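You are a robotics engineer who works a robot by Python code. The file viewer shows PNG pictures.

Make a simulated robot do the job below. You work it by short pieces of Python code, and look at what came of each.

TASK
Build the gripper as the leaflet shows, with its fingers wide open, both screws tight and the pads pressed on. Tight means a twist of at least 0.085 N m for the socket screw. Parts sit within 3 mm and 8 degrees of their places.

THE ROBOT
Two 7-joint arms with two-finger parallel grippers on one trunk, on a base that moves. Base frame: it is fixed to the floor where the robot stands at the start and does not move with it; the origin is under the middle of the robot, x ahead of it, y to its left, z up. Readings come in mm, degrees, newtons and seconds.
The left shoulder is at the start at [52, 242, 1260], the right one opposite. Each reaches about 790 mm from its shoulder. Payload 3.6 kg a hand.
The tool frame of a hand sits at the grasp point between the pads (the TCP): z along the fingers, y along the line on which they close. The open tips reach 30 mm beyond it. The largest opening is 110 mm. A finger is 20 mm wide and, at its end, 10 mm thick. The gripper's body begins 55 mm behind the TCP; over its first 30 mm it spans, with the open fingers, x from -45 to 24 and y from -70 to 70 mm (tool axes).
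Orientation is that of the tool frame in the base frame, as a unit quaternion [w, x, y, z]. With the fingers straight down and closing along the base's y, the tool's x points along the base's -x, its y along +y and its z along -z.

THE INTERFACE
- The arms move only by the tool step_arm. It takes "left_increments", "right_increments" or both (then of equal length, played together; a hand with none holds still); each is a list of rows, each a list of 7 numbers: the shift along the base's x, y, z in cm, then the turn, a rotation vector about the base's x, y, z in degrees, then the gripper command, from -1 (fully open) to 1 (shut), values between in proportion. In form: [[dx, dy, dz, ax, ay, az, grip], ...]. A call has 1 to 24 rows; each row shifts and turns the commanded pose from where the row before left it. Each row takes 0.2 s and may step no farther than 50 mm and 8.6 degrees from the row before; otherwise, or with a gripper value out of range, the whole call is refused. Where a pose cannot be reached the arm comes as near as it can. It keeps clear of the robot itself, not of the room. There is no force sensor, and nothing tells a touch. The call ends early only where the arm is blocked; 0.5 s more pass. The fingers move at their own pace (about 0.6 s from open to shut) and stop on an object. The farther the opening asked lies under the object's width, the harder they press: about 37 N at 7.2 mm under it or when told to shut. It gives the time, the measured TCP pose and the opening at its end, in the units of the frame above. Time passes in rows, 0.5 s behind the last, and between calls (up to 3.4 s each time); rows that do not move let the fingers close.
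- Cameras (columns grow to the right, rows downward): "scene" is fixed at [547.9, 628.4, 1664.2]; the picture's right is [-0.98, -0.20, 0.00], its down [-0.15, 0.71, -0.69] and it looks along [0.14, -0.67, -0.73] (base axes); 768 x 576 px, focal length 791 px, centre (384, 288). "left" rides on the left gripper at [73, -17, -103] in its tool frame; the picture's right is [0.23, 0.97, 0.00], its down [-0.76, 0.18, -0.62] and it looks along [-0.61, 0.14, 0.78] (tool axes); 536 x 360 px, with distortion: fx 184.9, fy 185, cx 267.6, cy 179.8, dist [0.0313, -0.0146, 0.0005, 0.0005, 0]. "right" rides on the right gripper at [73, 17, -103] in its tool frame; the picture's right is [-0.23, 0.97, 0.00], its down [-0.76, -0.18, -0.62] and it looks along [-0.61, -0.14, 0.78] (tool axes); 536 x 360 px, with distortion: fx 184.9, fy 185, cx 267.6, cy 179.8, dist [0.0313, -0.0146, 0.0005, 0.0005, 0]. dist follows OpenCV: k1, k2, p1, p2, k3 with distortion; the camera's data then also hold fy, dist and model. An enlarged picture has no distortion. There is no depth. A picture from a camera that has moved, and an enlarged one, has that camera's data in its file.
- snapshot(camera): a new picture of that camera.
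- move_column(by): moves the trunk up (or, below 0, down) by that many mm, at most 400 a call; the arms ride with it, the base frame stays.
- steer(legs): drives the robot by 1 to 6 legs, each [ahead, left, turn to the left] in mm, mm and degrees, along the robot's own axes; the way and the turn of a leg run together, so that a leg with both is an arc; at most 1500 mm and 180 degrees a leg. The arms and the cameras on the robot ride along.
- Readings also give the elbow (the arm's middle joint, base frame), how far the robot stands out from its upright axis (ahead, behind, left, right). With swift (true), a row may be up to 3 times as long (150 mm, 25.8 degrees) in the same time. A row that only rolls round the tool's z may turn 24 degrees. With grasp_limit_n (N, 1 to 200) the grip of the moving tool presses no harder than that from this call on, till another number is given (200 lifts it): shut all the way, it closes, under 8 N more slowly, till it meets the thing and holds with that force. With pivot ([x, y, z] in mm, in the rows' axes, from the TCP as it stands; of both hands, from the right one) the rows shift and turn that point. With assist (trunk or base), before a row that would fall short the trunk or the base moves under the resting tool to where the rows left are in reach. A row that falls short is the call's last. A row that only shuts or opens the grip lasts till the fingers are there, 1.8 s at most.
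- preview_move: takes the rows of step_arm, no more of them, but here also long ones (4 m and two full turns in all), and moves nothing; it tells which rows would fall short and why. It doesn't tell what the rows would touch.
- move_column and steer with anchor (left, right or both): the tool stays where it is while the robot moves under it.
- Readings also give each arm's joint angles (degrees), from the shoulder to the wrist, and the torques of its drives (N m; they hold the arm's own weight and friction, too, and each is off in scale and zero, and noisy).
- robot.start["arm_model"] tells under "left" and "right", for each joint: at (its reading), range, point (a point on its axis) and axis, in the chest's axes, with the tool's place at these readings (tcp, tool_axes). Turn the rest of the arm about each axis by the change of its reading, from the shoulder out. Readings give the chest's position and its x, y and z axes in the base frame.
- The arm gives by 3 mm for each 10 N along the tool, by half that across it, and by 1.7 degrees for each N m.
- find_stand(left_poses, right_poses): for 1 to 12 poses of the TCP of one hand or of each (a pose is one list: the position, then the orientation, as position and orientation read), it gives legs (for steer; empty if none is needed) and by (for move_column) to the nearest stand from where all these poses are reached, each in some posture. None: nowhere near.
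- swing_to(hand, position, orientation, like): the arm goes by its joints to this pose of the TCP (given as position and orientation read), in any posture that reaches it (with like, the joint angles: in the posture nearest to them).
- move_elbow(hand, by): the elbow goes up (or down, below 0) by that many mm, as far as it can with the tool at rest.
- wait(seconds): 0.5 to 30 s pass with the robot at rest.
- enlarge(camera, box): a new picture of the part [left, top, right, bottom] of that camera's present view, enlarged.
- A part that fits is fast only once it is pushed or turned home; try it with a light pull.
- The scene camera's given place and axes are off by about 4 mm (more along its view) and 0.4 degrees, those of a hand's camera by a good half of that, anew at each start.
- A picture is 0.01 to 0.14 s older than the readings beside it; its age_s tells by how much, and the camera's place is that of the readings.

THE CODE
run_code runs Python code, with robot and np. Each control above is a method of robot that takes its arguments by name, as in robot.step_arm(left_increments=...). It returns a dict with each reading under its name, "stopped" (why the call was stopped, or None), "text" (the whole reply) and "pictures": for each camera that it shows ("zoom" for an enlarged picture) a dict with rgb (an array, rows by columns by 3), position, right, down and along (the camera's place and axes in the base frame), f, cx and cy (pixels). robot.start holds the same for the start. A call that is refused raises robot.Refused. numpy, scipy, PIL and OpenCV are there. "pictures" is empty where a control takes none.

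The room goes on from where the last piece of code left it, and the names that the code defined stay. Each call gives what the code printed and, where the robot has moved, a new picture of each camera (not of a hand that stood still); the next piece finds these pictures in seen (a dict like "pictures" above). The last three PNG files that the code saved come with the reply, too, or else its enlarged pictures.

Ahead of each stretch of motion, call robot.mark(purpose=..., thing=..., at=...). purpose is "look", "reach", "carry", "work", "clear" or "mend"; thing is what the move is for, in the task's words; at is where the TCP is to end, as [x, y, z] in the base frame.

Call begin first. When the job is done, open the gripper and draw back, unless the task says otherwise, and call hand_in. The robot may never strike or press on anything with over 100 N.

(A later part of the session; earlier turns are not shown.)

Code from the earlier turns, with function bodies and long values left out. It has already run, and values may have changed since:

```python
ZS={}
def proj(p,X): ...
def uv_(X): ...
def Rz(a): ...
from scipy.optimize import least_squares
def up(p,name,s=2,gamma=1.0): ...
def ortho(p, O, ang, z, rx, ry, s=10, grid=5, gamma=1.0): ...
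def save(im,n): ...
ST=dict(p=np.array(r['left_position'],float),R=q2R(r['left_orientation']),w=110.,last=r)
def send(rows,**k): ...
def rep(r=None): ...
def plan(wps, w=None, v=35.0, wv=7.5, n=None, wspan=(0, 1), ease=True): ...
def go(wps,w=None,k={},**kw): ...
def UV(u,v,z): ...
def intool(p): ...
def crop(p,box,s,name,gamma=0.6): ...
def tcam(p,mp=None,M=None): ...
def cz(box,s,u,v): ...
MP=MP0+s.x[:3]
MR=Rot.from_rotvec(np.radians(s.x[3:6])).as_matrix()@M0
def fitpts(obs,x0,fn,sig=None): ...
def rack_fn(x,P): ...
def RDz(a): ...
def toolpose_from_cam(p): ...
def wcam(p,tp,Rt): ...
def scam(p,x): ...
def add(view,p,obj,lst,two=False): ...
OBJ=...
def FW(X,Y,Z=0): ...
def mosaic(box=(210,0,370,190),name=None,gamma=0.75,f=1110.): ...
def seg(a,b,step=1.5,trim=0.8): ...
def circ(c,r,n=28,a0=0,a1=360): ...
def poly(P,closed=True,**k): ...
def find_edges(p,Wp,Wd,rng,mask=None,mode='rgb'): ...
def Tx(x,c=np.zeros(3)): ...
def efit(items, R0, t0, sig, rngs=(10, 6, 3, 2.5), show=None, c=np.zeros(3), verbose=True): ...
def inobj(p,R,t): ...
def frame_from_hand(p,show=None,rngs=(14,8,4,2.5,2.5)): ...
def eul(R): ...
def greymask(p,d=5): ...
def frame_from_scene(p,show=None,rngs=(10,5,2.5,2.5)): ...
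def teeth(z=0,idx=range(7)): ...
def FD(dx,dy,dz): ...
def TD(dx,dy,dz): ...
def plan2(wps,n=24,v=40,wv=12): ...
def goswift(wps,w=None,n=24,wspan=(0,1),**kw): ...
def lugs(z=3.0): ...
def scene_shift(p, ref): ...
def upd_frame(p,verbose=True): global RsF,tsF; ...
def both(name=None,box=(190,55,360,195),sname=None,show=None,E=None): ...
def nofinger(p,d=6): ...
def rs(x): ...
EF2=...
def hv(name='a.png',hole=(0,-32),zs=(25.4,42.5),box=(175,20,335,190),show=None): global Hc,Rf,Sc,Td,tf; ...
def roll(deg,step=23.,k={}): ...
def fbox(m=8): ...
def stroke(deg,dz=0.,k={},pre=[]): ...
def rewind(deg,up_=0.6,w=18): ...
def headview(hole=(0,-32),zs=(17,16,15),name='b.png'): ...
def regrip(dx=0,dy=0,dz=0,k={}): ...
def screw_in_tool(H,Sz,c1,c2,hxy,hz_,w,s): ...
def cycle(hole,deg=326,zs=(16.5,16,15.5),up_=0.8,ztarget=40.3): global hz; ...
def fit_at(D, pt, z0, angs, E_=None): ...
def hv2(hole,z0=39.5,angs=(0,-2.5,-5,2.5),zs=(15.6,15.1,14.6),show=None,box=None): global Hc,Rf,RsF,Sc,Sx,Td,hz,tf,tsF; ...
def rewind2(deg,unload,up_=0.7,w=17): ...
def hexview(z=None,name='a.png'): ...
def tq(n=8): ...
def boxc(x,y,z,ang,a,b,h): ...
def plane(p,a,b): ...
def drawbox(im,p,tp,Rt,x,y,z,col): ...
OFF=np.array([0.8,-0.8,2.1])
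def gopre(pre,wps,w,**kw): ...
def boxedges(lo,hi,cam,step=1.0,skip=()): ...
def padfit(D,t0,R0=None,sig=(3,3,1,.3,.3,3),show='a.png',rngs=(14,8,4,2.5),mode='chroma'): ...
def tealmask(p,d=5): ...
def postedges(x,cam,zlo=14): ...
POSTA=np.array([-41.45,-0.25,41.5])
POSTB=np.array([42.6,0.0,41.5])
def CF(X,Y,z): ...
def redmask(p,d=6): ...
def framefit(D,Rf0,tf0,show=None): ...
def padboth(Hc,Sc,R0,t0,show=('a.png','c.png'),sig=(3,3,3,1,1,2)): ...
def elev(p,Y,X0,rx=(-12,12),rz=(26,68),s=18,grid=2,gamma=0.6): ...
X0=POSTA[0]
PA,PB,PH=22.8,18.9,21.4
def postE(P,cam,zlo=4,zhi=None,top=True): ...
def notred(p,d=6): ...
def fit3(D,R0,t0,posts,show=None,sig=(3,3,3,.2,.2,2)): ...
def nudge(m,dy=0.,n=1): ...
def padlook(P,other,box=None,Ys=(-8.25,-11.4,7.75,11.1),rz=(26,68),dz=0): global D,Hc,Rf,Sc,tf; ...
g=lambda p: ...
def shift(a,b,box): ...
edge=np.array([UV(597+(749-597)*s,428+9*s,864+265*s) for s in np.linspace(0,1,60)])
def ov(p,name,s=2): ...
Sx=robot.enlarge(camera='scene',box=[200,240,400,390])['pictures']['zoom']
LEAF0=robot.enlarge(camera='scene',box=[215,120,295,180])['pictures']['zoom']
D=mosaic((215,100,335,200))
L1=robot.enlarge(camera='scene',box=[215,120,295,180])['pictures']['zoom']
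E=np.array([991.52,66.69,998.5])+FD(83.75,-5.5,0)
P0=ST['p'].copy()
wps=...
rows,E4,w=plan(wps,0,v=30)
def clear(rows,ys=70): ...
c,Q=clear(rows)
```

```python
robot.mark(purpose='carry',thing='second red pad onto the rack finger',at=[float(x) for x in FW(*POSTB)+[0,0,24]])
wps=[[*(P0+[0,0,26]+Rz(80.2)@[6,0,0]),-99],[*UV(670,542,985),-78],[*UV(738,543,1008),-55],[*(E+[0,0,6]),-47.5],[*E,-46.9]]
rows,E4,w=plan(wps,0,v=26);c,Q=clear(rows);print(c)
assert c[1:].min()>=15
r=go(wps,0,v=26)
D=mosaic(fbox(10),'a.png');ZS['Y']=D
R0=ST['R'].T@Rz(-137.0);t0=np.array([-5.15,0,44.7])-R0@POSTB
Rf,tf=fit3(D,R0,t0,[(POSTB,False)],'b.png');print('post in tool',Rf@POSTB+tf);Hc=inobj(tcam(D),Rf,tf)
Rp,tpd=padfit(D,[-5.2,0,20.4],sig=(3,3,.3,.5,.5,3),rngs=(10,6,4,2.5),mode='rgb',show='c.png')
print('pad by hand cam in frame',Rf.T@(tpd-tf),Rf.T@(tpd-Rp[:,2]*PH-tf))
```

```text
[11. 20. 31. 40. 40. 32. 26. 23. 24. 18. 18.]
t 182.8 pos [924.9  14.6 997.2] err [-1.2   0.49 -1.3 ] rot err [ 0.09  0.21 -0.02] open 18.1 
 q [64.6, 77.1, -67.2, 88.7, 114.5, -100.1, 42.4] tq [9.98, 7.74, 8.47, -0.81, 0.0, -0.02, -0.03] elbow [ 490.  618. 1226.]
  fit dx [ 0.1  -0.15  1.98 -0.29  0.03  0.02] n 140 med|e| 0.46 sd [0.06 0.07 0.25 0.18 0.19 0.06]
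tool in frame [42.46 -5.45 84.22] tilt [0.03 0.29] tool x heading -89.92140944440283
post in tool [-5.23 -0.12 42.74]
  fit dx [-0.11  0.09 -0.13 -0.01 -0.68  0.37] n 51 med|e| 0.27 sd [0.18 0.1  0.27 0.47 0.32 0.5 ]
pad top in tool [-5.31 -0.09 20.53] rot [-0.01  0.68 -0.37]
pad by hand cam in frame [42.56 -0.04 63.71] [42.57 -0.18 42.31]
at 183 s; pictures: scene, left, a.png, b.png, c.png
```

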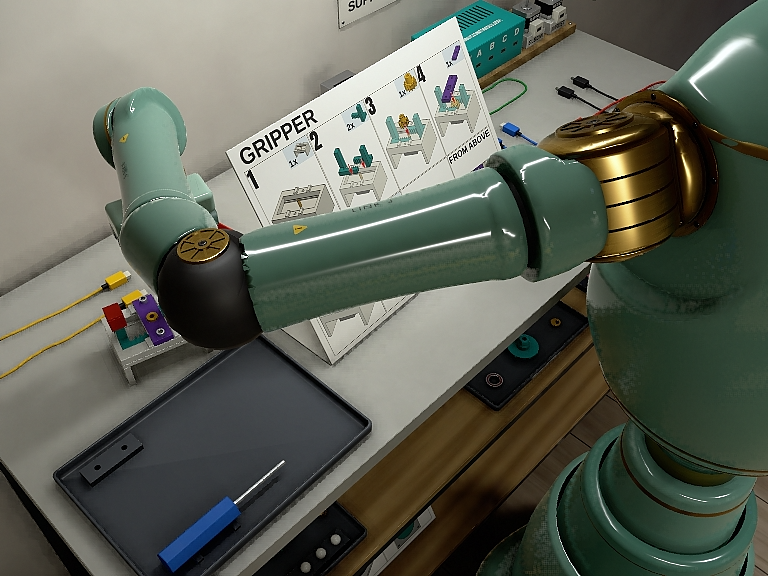

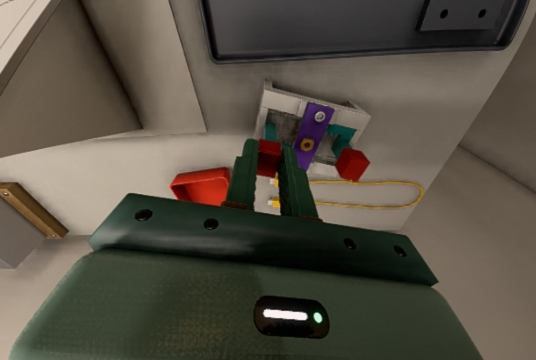

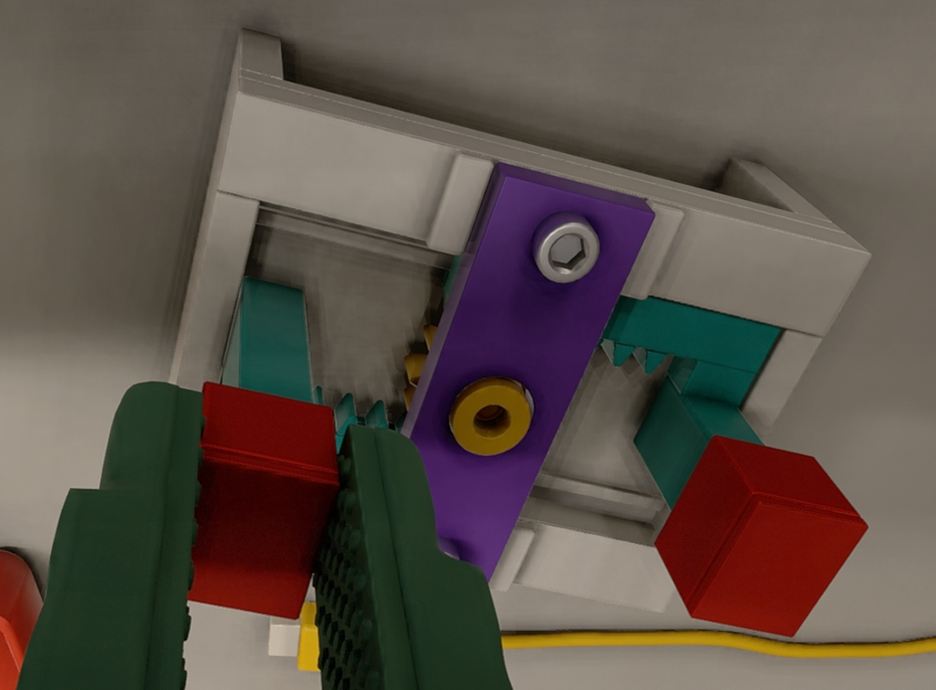

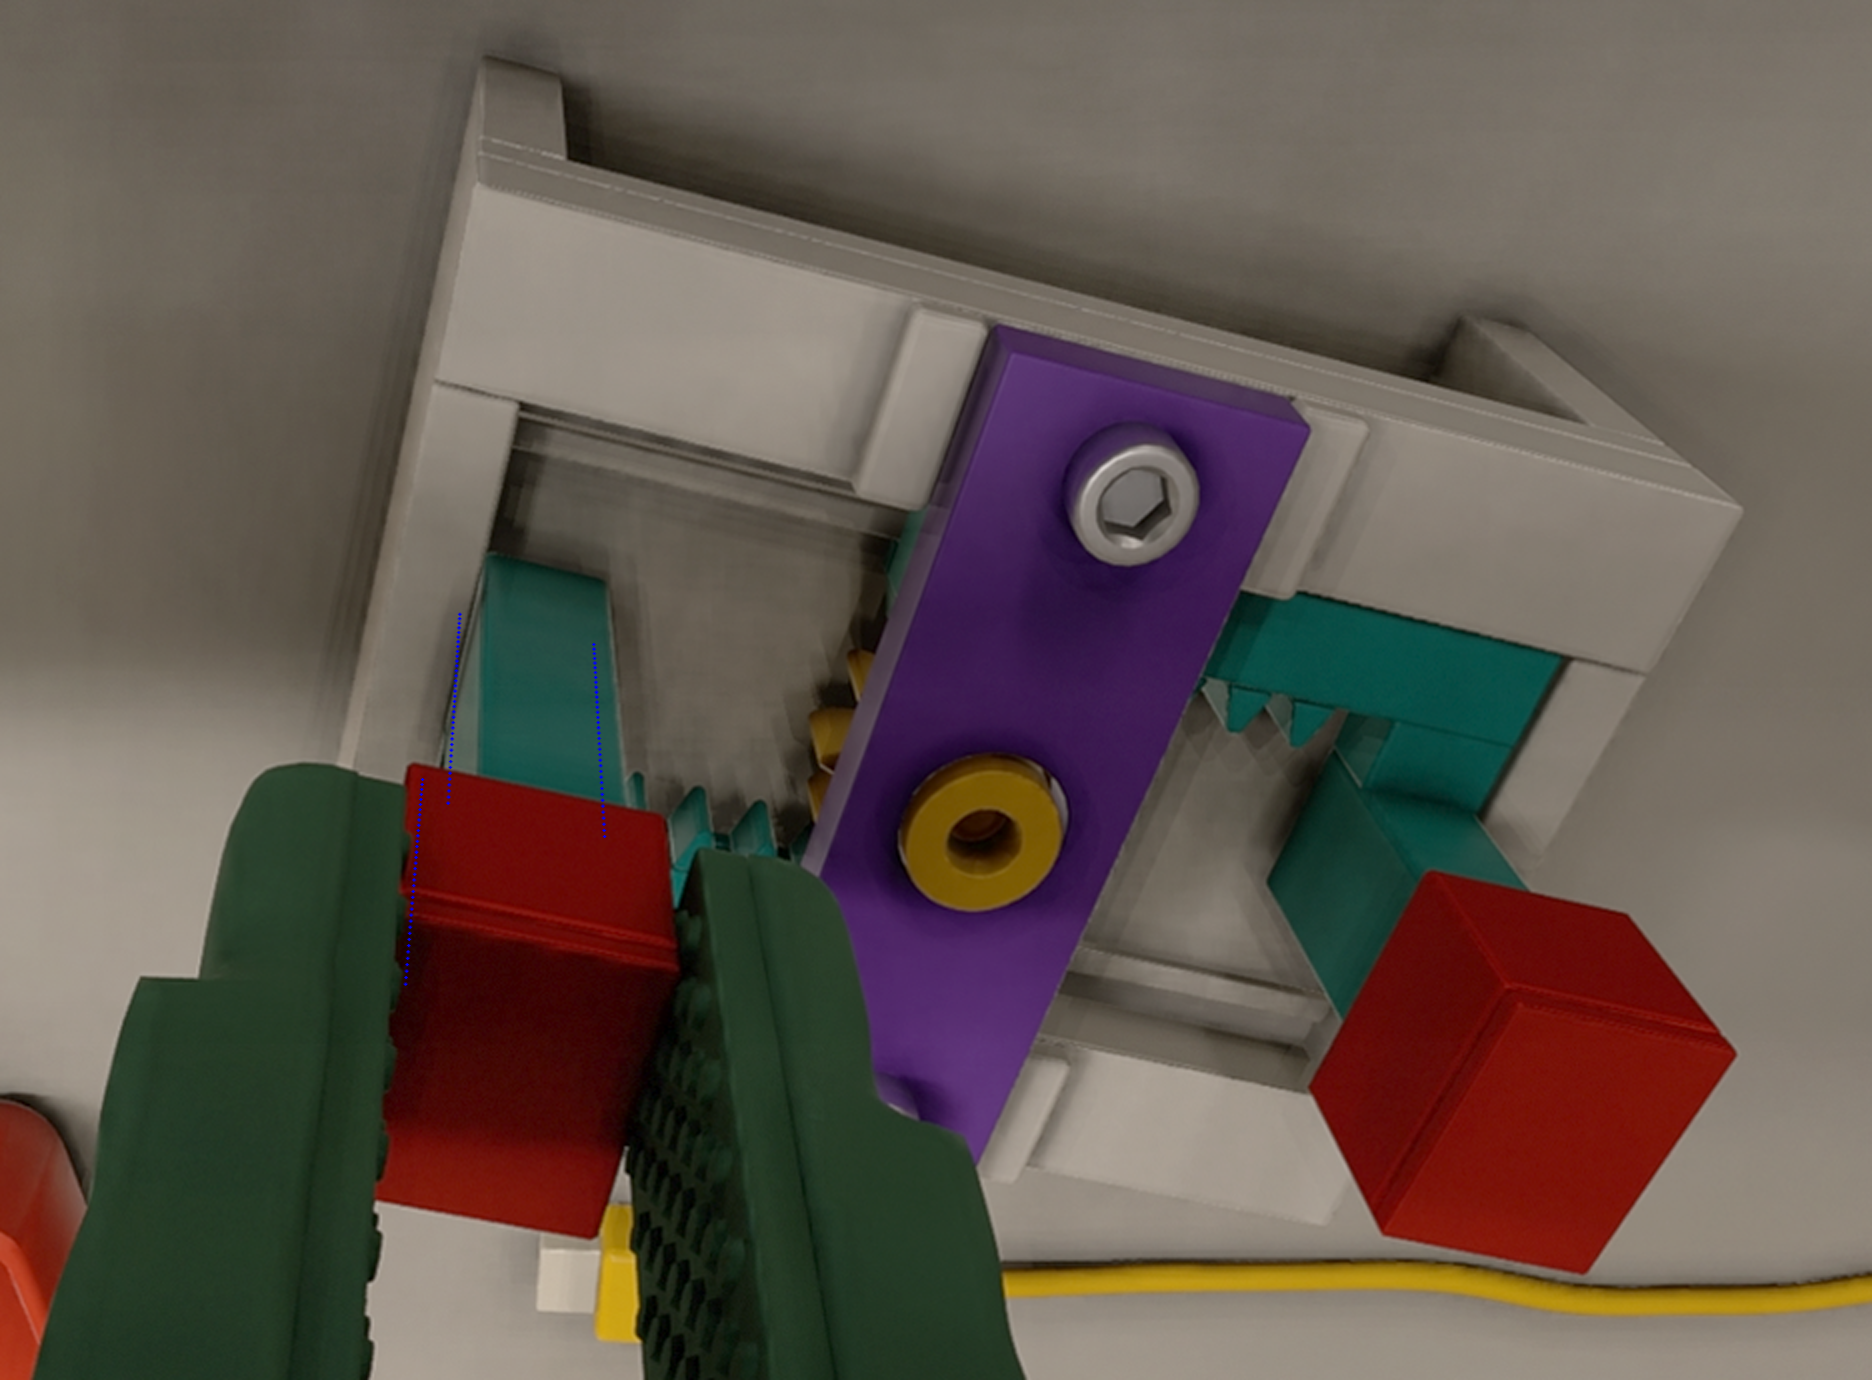

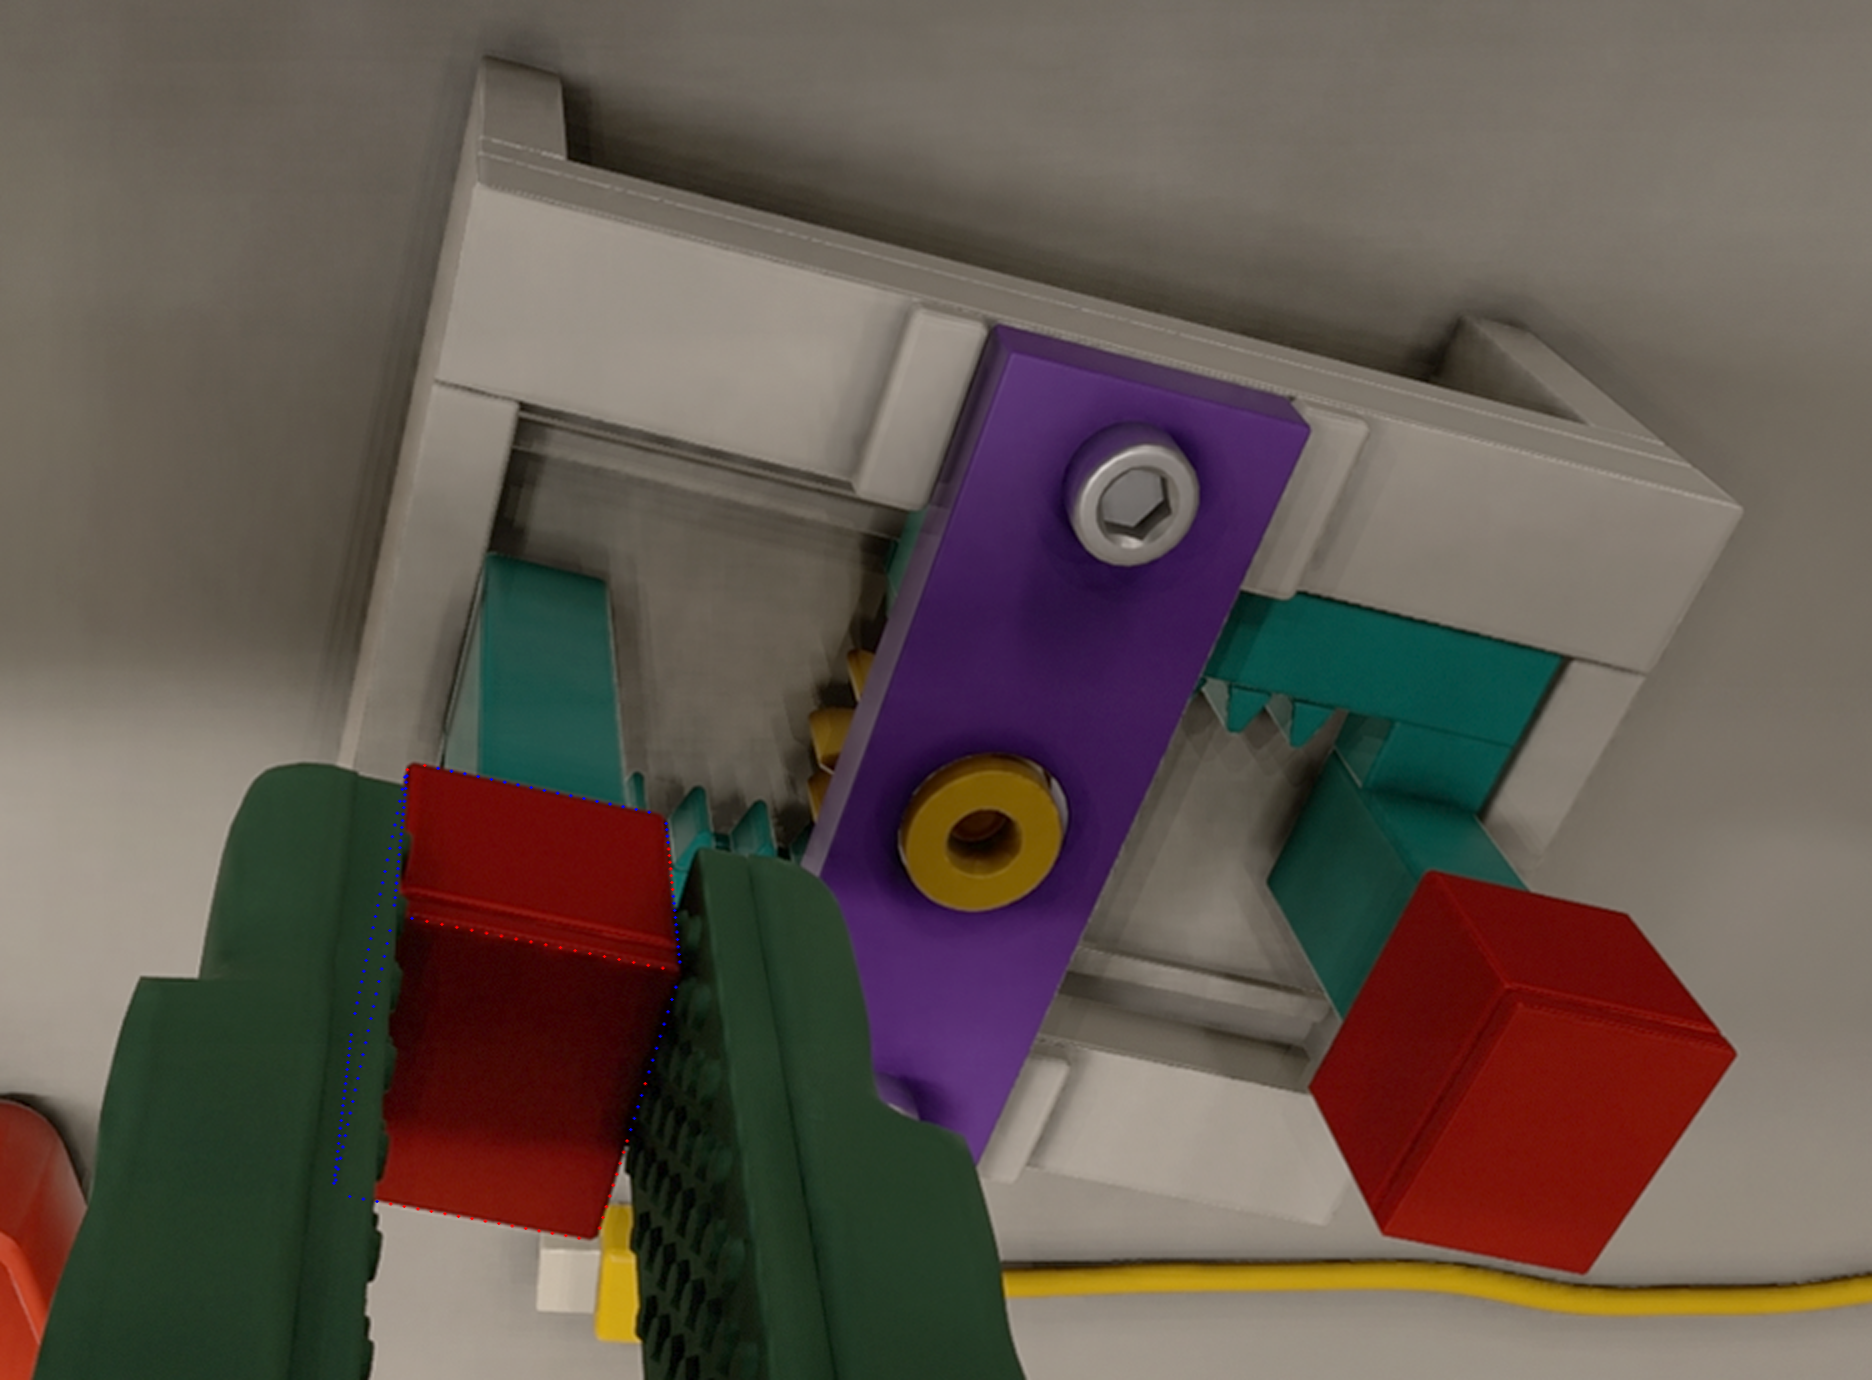

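```python
print(EF2[::12].round(1)[:,:3].tolist())
def circE(c,r,z,n=24):
    a=np.linspace(0,2*np.pi,n,endpoint=False);return np.c_[c[0]+r*np.cos(a),c[1]+r*np.sin(a),0*a+z,-np.sin(a),np.cos(a),0*a]
R1,t1=efit([(tcam(D),EF2,greymask(D),'rgb')],R0,t0,[3,3,3,.2,.2,2],(10,6,4,2.5,2.5),show=['b.png']);print(-R1.T@t1,np.degrees(R1.T[:2,2]))
Hc1=inobj(tcam(D),R1,t1)
HV=inobj(tcam(ZS['V']),*fit3(ZS['V'],np.diag([1.,1,1])@(Rz(-227.8-ST['yaw'])@ST['R']).T@Rz(-137.1),np.array([-0.5,0.6,45.25])-((Rz(-227.8-ST['yaw'])@ST['R']).T@Rz(-137.1))@POSTA,[(POSTA,False),(POSTB,True)]))
save(np.vstack([np.hstack([ortho(h,np.array([0,0]),a,z,(-16,16),(-12,44),s=12,grid=2,gamma=0.7) for z in (8,14)]+[ortho(h,np.array([0,0]),a,0,(-62,-20),(-12,44),s=12,grid=2,gamma=0.7)]) for h,a in((HV,0),(Hc1,180))]),'a.png')
```

```text
[[-55.2, -40.0, 0.0], [-36.7, -40.0, 0.0], [25.9, -40.0, 0.0], [44.4, -40.0, 0.0], [-49.0, 40.0, 0.0], [-30.5, 40.0, 0.0], [32.1, 40.0, 0.0], [50.6, 40.0, 0.0], [-56.0, -27.1, 0.0], [-56.0, -9.0, 0.0], [-56.0, 9.0, 0.0], [-56.0, 27.1, 0.0], [56.0, -34.7, 0.0], [56.0, -16.6, 0.0], [56.0, 1.5, 0.0], [56.0, 19.6, 0.0], [56.0, 37.7, 0.0], [-50.4, 24.4, 0.0], [52.2, -24.4, 0.0], [54.1, 24.4, 0.0]]
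  fit dx [ 0.1  -0.15  2.01 -0.27  0.03  0.01] n 139 med|e| 0.46 sd [0.06 0.07 0.25 0.18 0.19 0.06]
[42.46 -5.41 84.19] [0.03 0.27]
  fit dx [-0.71  0.51 -0.03  0.47  0.03  0.19] n 186 med|e| 0.53 sd [0.06 0.05 0.13 0.11 0.12 0.05]
tool in frame [-41.38   0.59  86.76] tilt [ 0.03 -0.47] tool x heading 89.11339490129454
at 183 s; pictures: b.png, a.png
```

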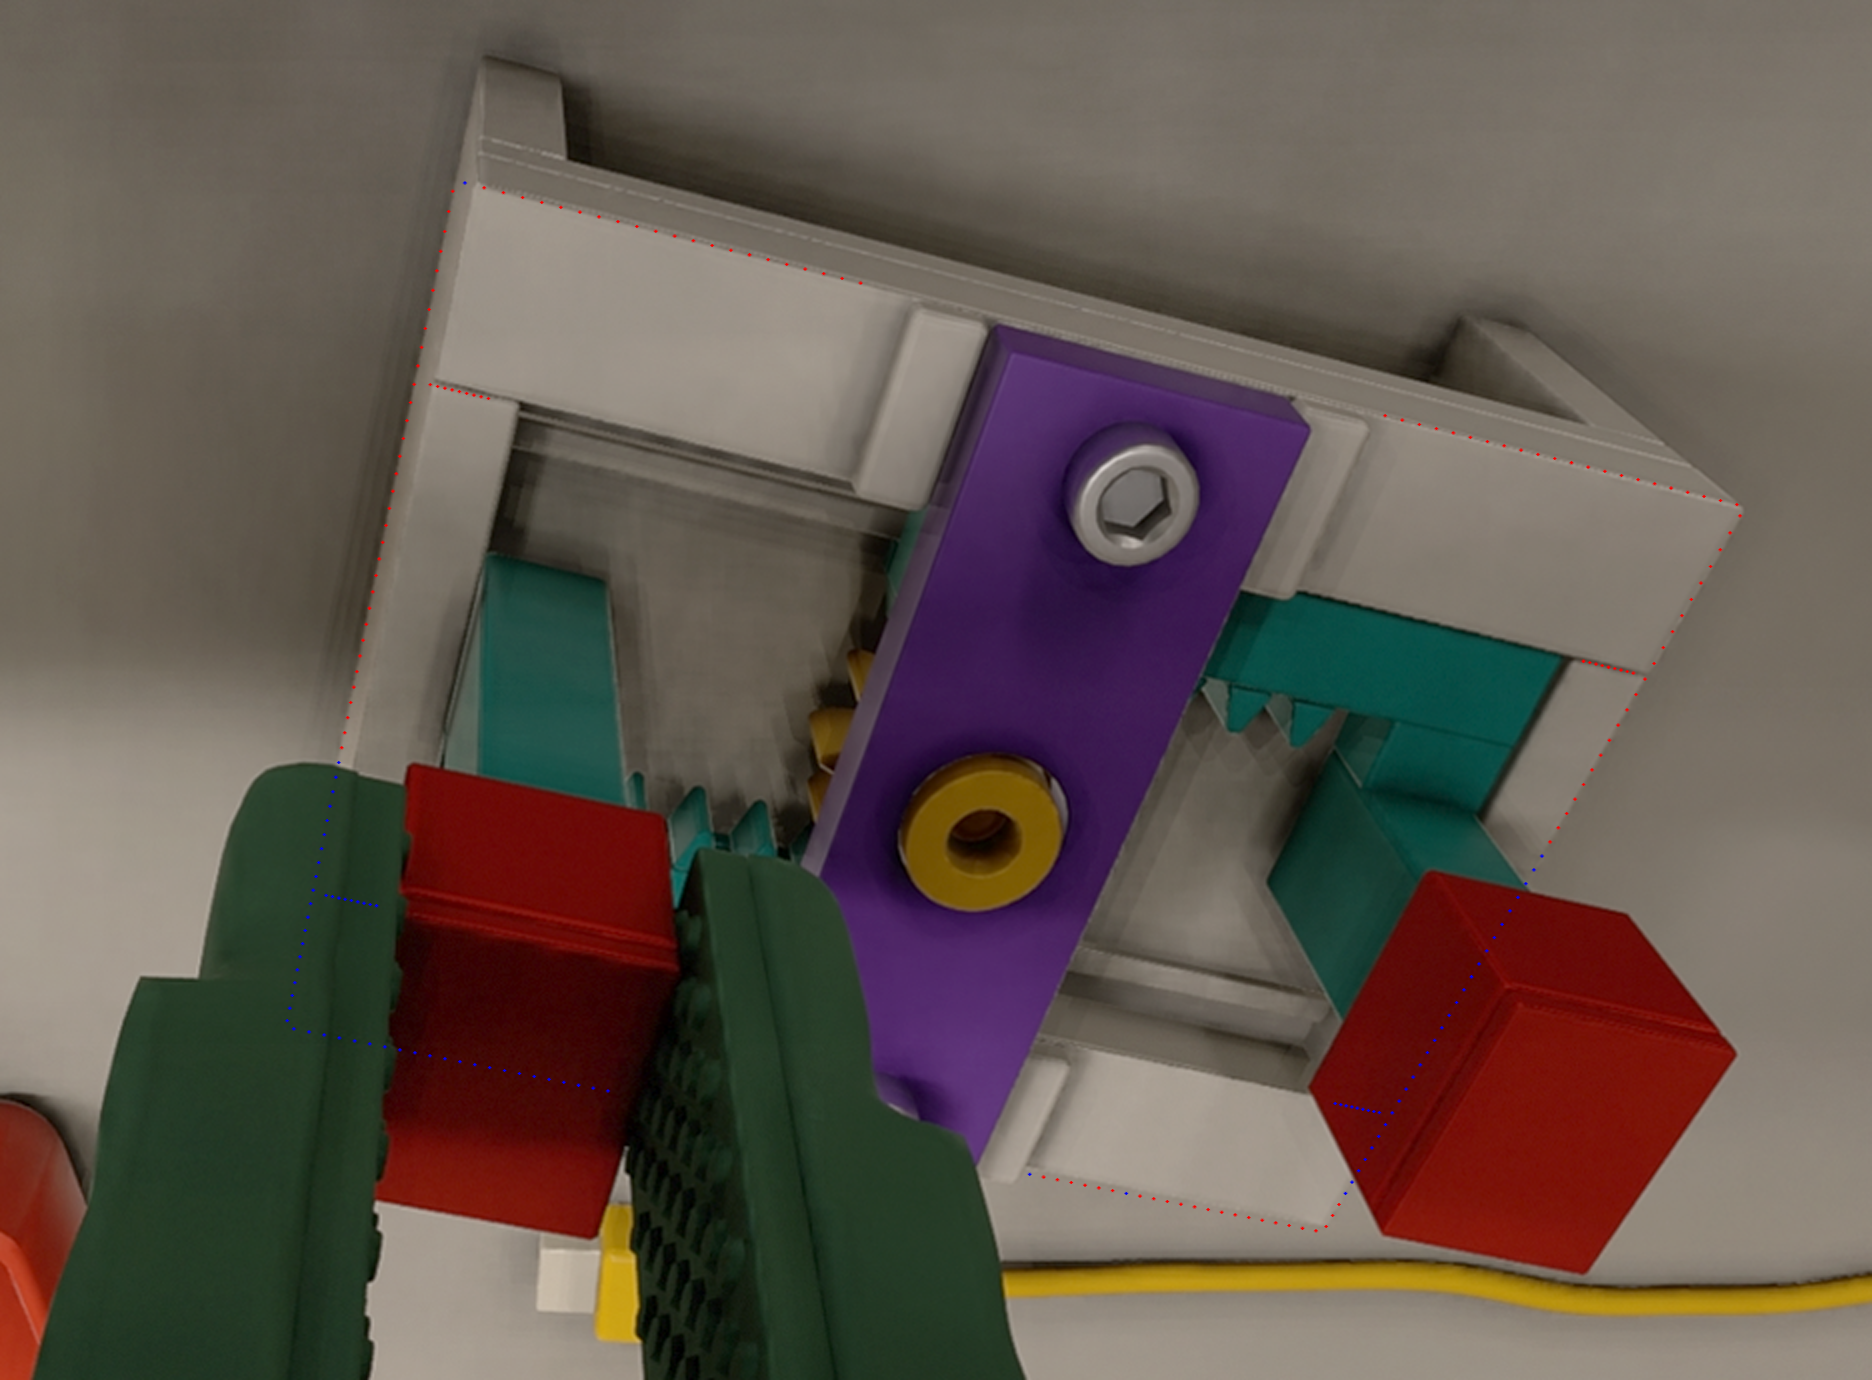

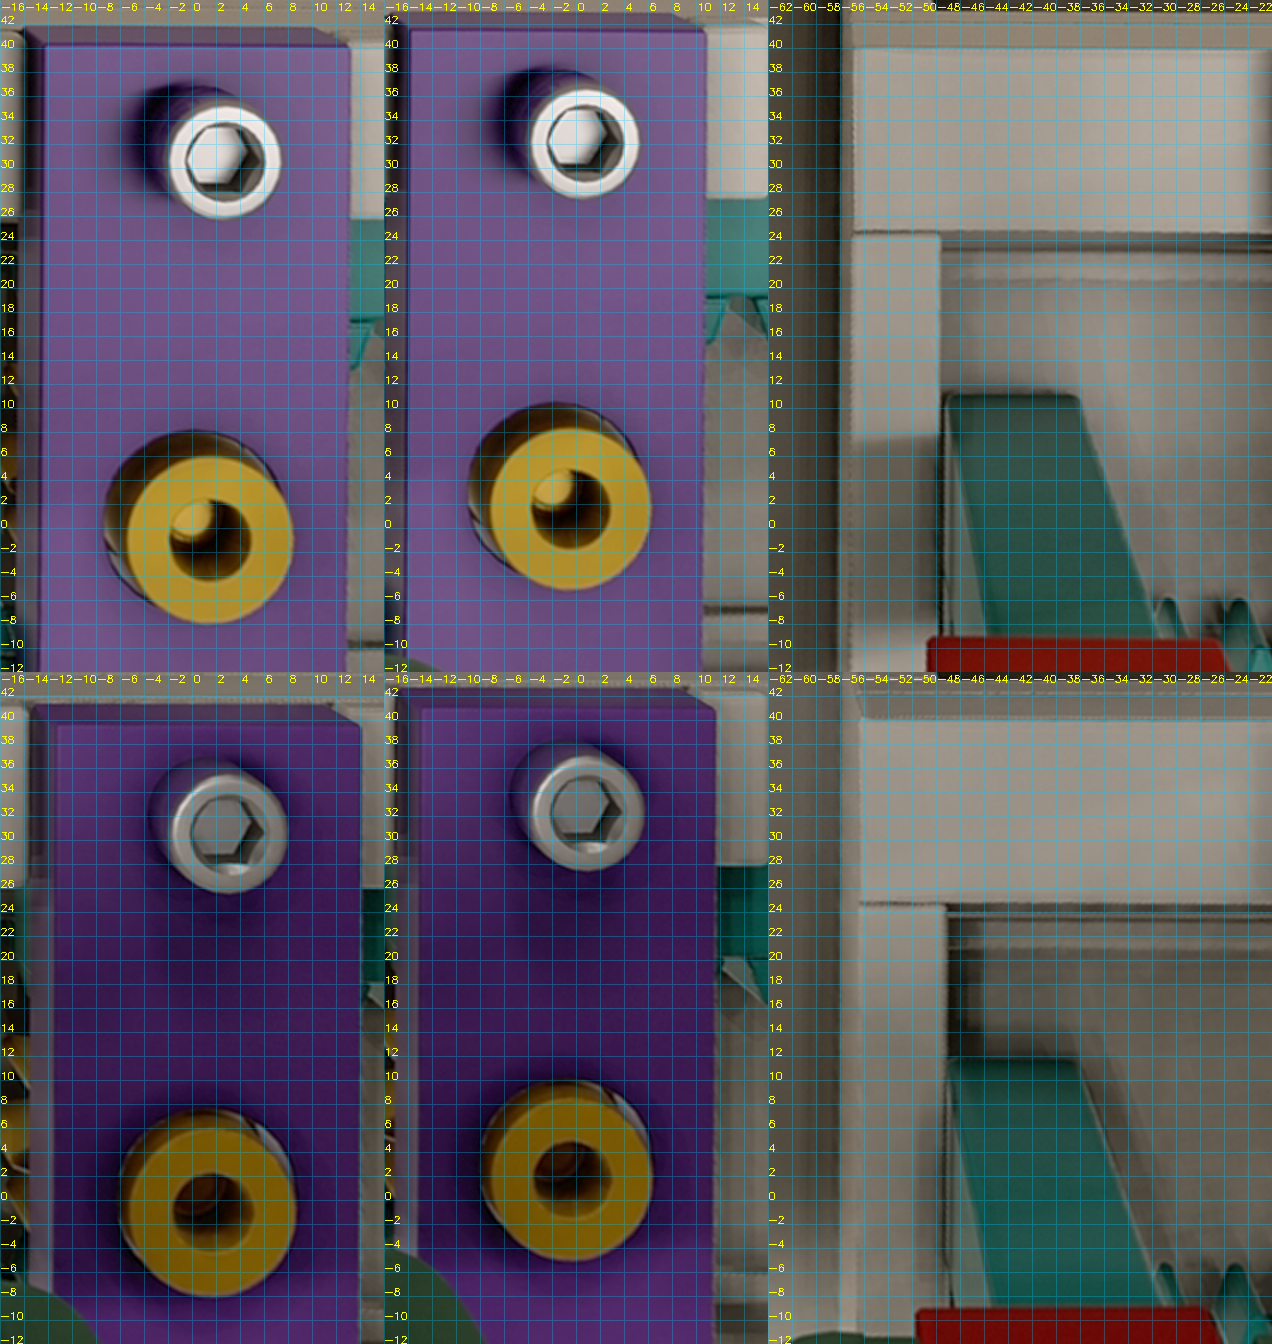

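```python
def rawcam(h):  # undo inobj: picture in tool coordinates
    return tcam(h)
# edge model in a frame turned so that the camera is on +Y and the post is at -X
EG=np.vstack([seg((-55,40,0),(-20,40,0)),seg((20,40,0),(55,40,0)),seg((56,39,0),(56,8,0)),seg((20,-40,0),(55,-40,0)),
  seg((-55.5,24.4,0),(-49,24.4,0),step=.6),seg((49,24.4,0),(55.5,24.4,0),step=.6),seg((-56,39,0),(-56,0,0)),
  seg((-56,40,-50.3),(-56,-5,-50.3),step=2),seg((-56,40,-50.3),(-48.5,40,-50.3),step=.7),seg((48.5,40,-50.3),(56,40,-50.3),step=.7),seg((56,40,-49),(56,40,-16)),seg((48.5,40,-49),(48.5,40,-22)),seg((-48.5,40,-49),(-48.5,40,-18)),
  circE((0,32),4.75,13.75,30)])
def fit4(D,R0,t0,show=None,rngs=(5,3,2.5,2,2)):
    R,t=efit([(tcam(D),EG,nofinger(D)&~redmask(D),'rgb')],R0,t0,[3,3,3,.3,.3,2],rngs,show=[show])
    print(' tool in frame',-R.T@t,'tilt',np.degrees(R.T[:2,2]),'tool x heading %.2f'%np.degrees(np.arctan2(R.T[1,0],R.T[0,0])));return R,t
P3=np.array([(-56,40,0),(56,40,0),(-56,24.4,0),(-48.5,24.4,0),(56,24.4,0),(48.5,24.4,0),(56,-40,0),(-56,40,-50.3),(0,32,14),(0,0,11)],float)
P2=np.array([(478,182),(1742,508),(436,380),(519,401),(1648,674),(1572,659),(1328,1224),(485,57),(1134,506),(983,840)])/2-0.25
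RB0=R1@Rz(180)
s=least_squares(lambda x:np.r_[(proj(tcam(D),P3@(RB0@Tx(x)[0]).T+t1+x[:3])-P2).ravel(),x[3:5]/0.3],np.zeros(6));print(s.x,s.fun.round(1))
RB,tB=RB0@Tx(s.x)[0],t1+s.x[:3];print(-RB.T@tB)
RB,tB=fit4(D,RB,tB,'b.png')
RV=np.stack([HV[k] for k in('right','down','along')],1);RV=MR@RV.T;tV=MP-RV@HV['position']
RV,tV=fit4(ZS['V'],RV,tV+RV@[0.5,0,-0.8],'c.png')
HB=inobj(tcam(D),RB,tB);HV2=inobj(tcam(ZS['V']),RV,tV)
save(np.hstack([elev(HV2,7.75,X0),elev(HV2,11.1,X0),elev(HB,7.9,X0),elev(HB,11.4,X0)]),'a.png')
```

```text
[-0.59  1.63  2.75 -0.05 -0.06 -0.16] [-1.2  0.3  1.2  0.  -0.7 -0.   1.5  0.1 -0.6  0.5 -0.2 -1.2 -1.3  0.3
  0.4  0.3  0.   0.   0.8 -0.4 -0.2 -0.2]
[-44.02   5.82  86.99]
  fit dx [-0.25  0.23  0.72  0.04  0.43 -0.33] n 264 med|e| 0.35 sd [0.05 0.04 0.12 0.07 0.07 0.04]
 tool in frame [-44.45   5.39  85.93] tilt [ 0.34 -0.26] tool x heading 90.58
  fit dx [ 0.35 -0.4  -0.15  0.12  0.49 -0.4 ] n 260 med|e| 0.26 sd [0.04 0.04 0.12 0.07 0.08 0.04]
 tool in frame [-42.98   0.87  87.34] tilt [ 0.52 -0.58] tool x heading 89.51
at 183 s; pictures: b.png, c.png, a.png
```

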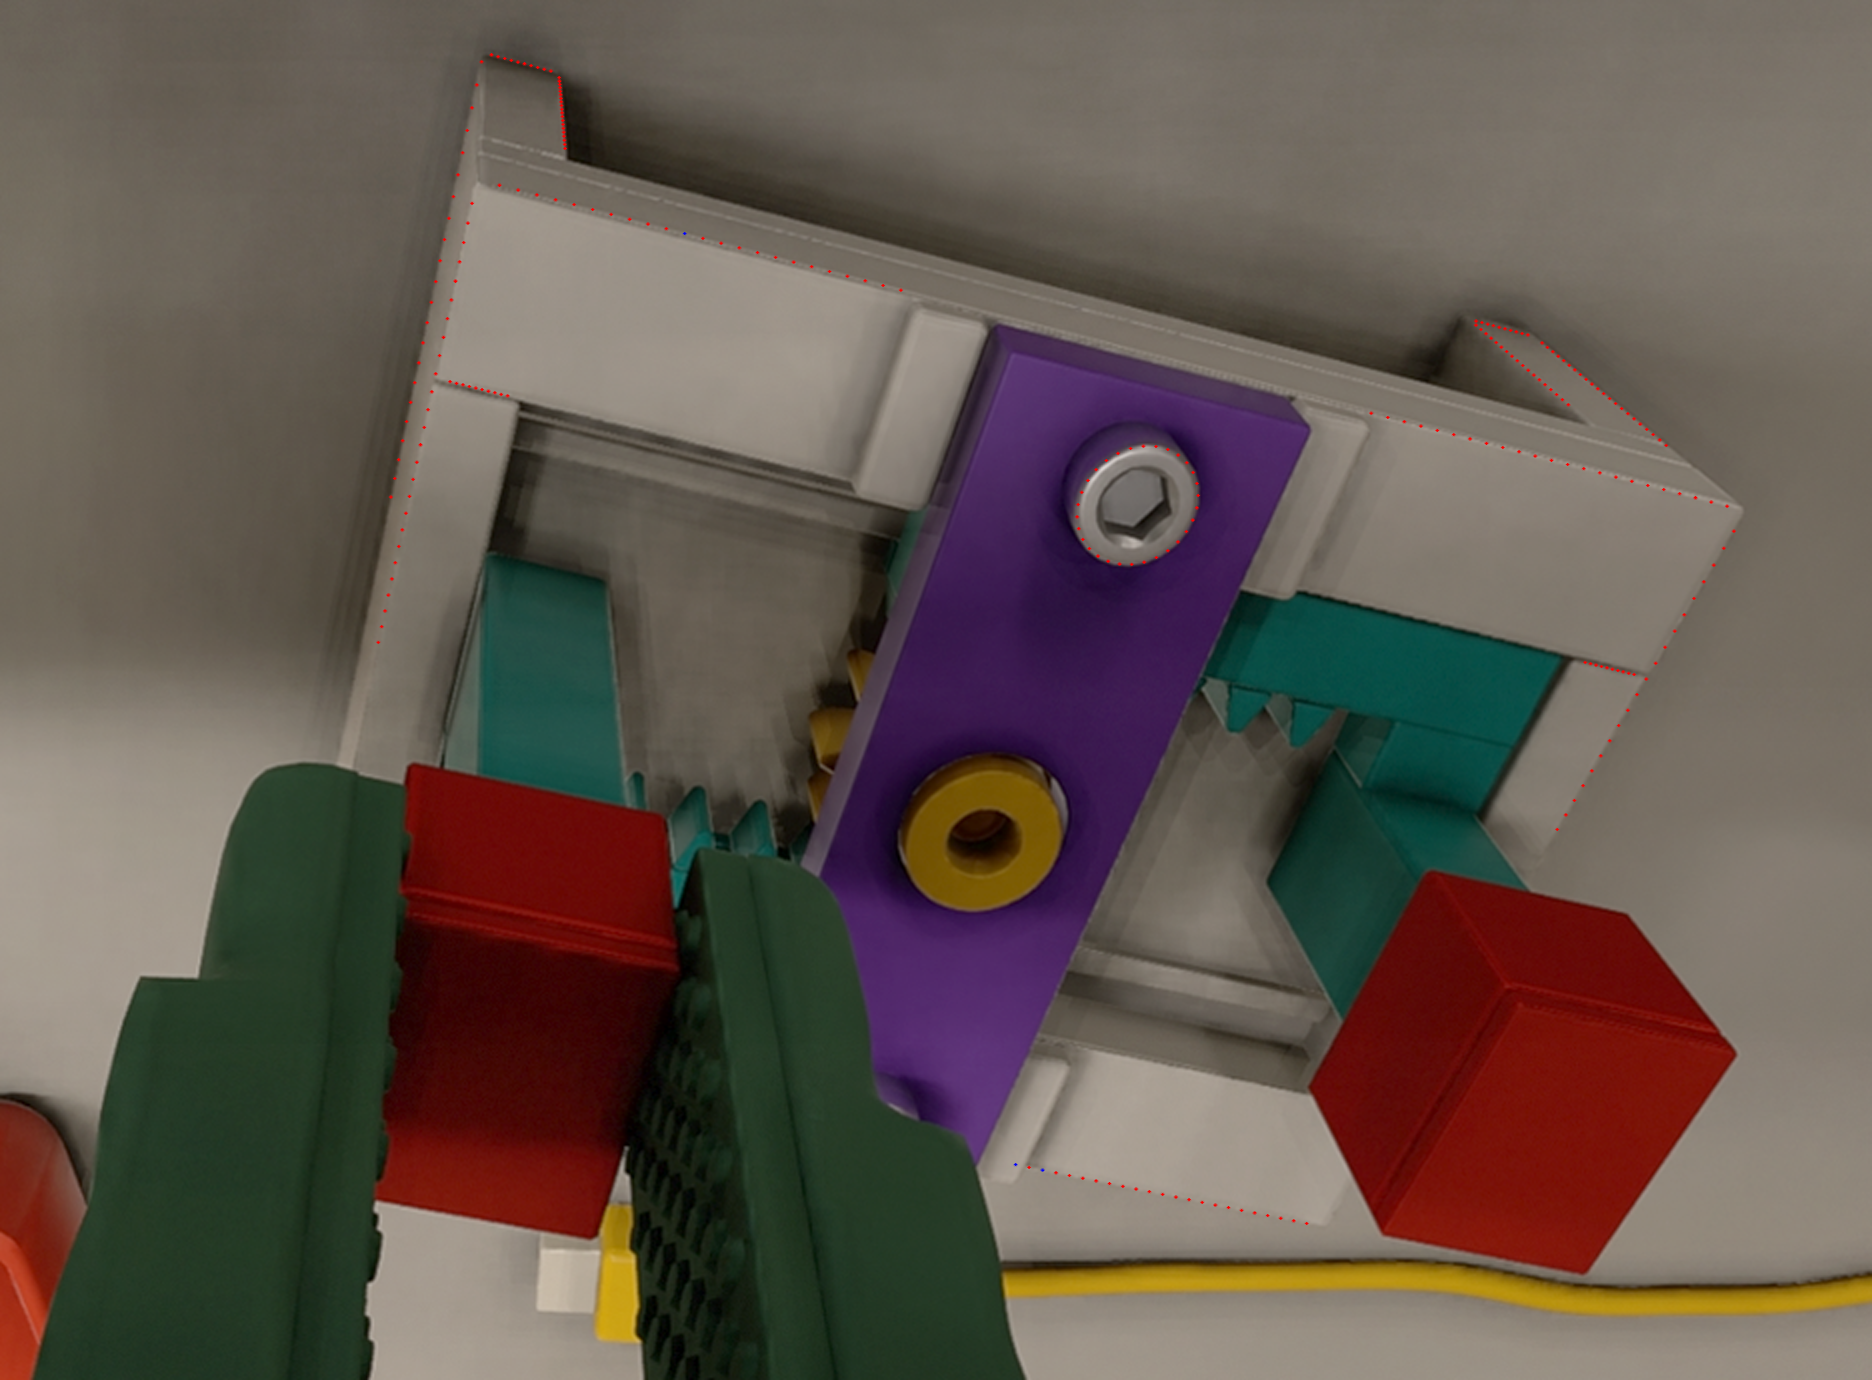

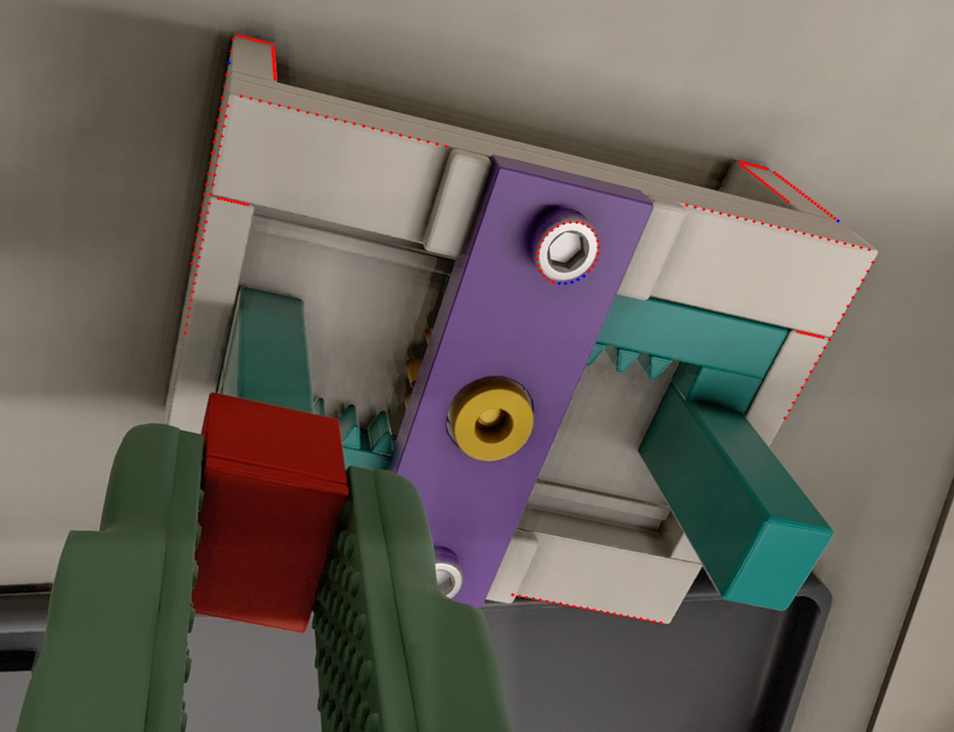

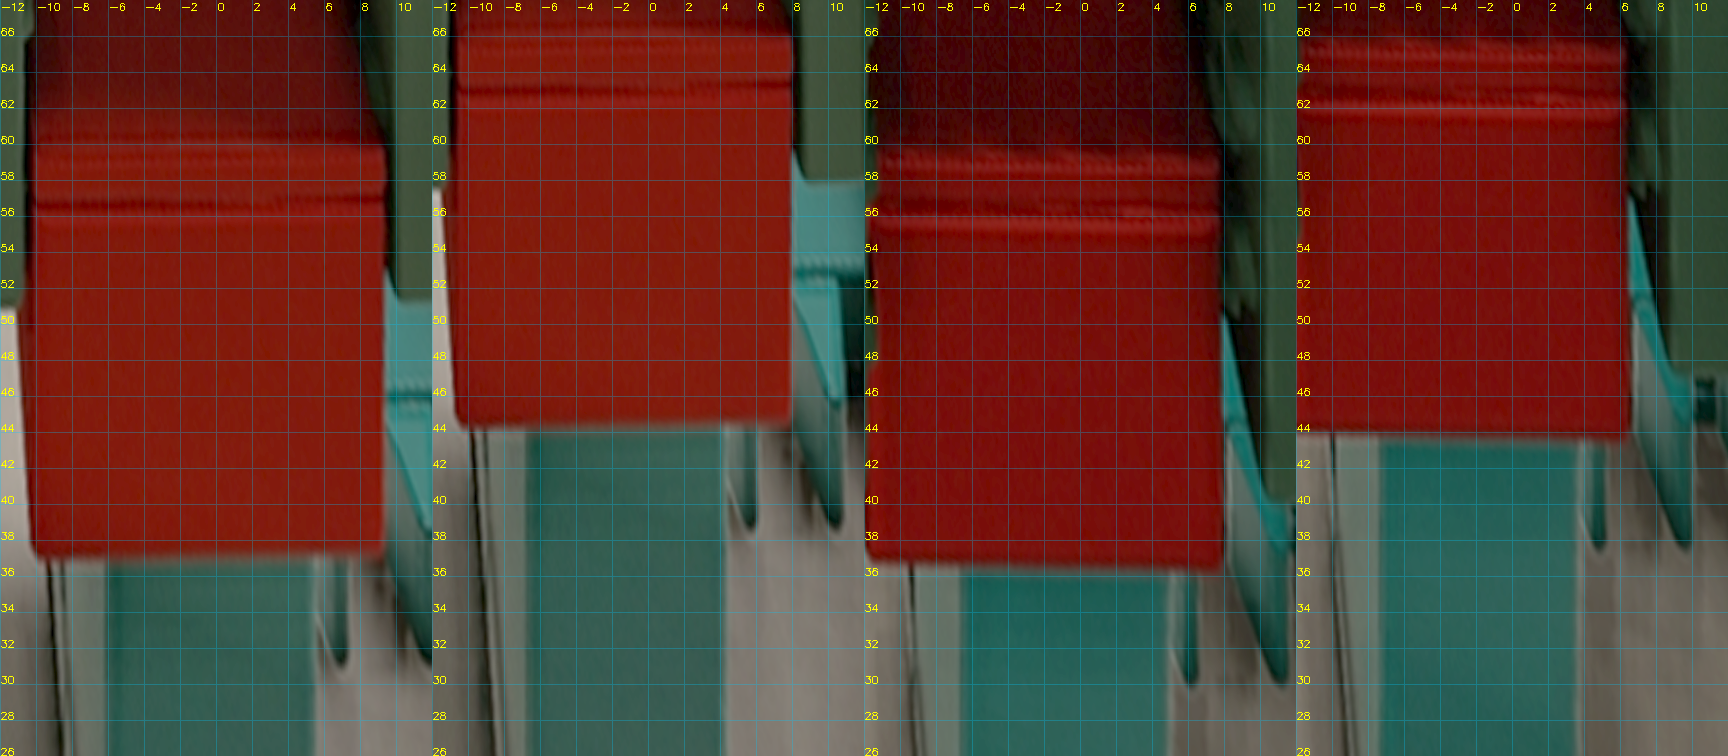

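```python
save(np.hstack([ortho(h,np.array([-42,8]),0,-12,(-9,9),(-6,6),s=30,grid=1,gamma=0.6) for h in(HV2,HB)]),'b.png')
nudge(FD(-2.05,0,-1.6),-0.6)
def padlookB(dz,dx=0,dyaw=0,rz=(26,68),X0_=-42.2):
    global RB,tB,HB,D
    D=mosaic(fbox(10));Rn=Rz(dyaw)@RB;c=-RB.T@tB+[dx,0,-dz];RB,tB=fit4(D,Rn,-Rn@c,'c.png',rngs=(7,5,3,2.5,2,2));HB=inobj(tcam(D),RB,tB)
    print('pad bottom in frame',RB.T@(np.array([-5.09,0,41.96])-tB))
    save(np.hstack([elev(HB,7.9,X0_,rz=rz),elev(HB,11.4,X0_,rz=rz)]),'a.png')
padlookB(1.6,2.05,-0.6)
```

```text
t 183.5 pos [925.1  16.6 996.6] err [-2.51  1.11 -0.3 ] rot err [0.09 0.21 0.06] open 18.1 
 q [64.3, 77.2, -67.2, 88.4, 114.5, -99.8, 41.3] tq [10.02, 7.66, 8.45, -0.78, 0.0, -0.01, -0.05] elbow [ 490.  618. 1226.]
  fit dx [-0.23 -0.42 -0.32 -0.05  0.03 -0.03] n 263 med|e| 0.32 sd [0.05 0.04 0.12 0.07 0.07 0.04]
 tool in frame [-42.23   5.72  84.63] tilt [ 0.38 -0.21] tool x heading 90.00
pad bottom in frame [-41.95   0.48  42.69]
at 183 s; pictures: scene, b.png, c.png, a.png
```

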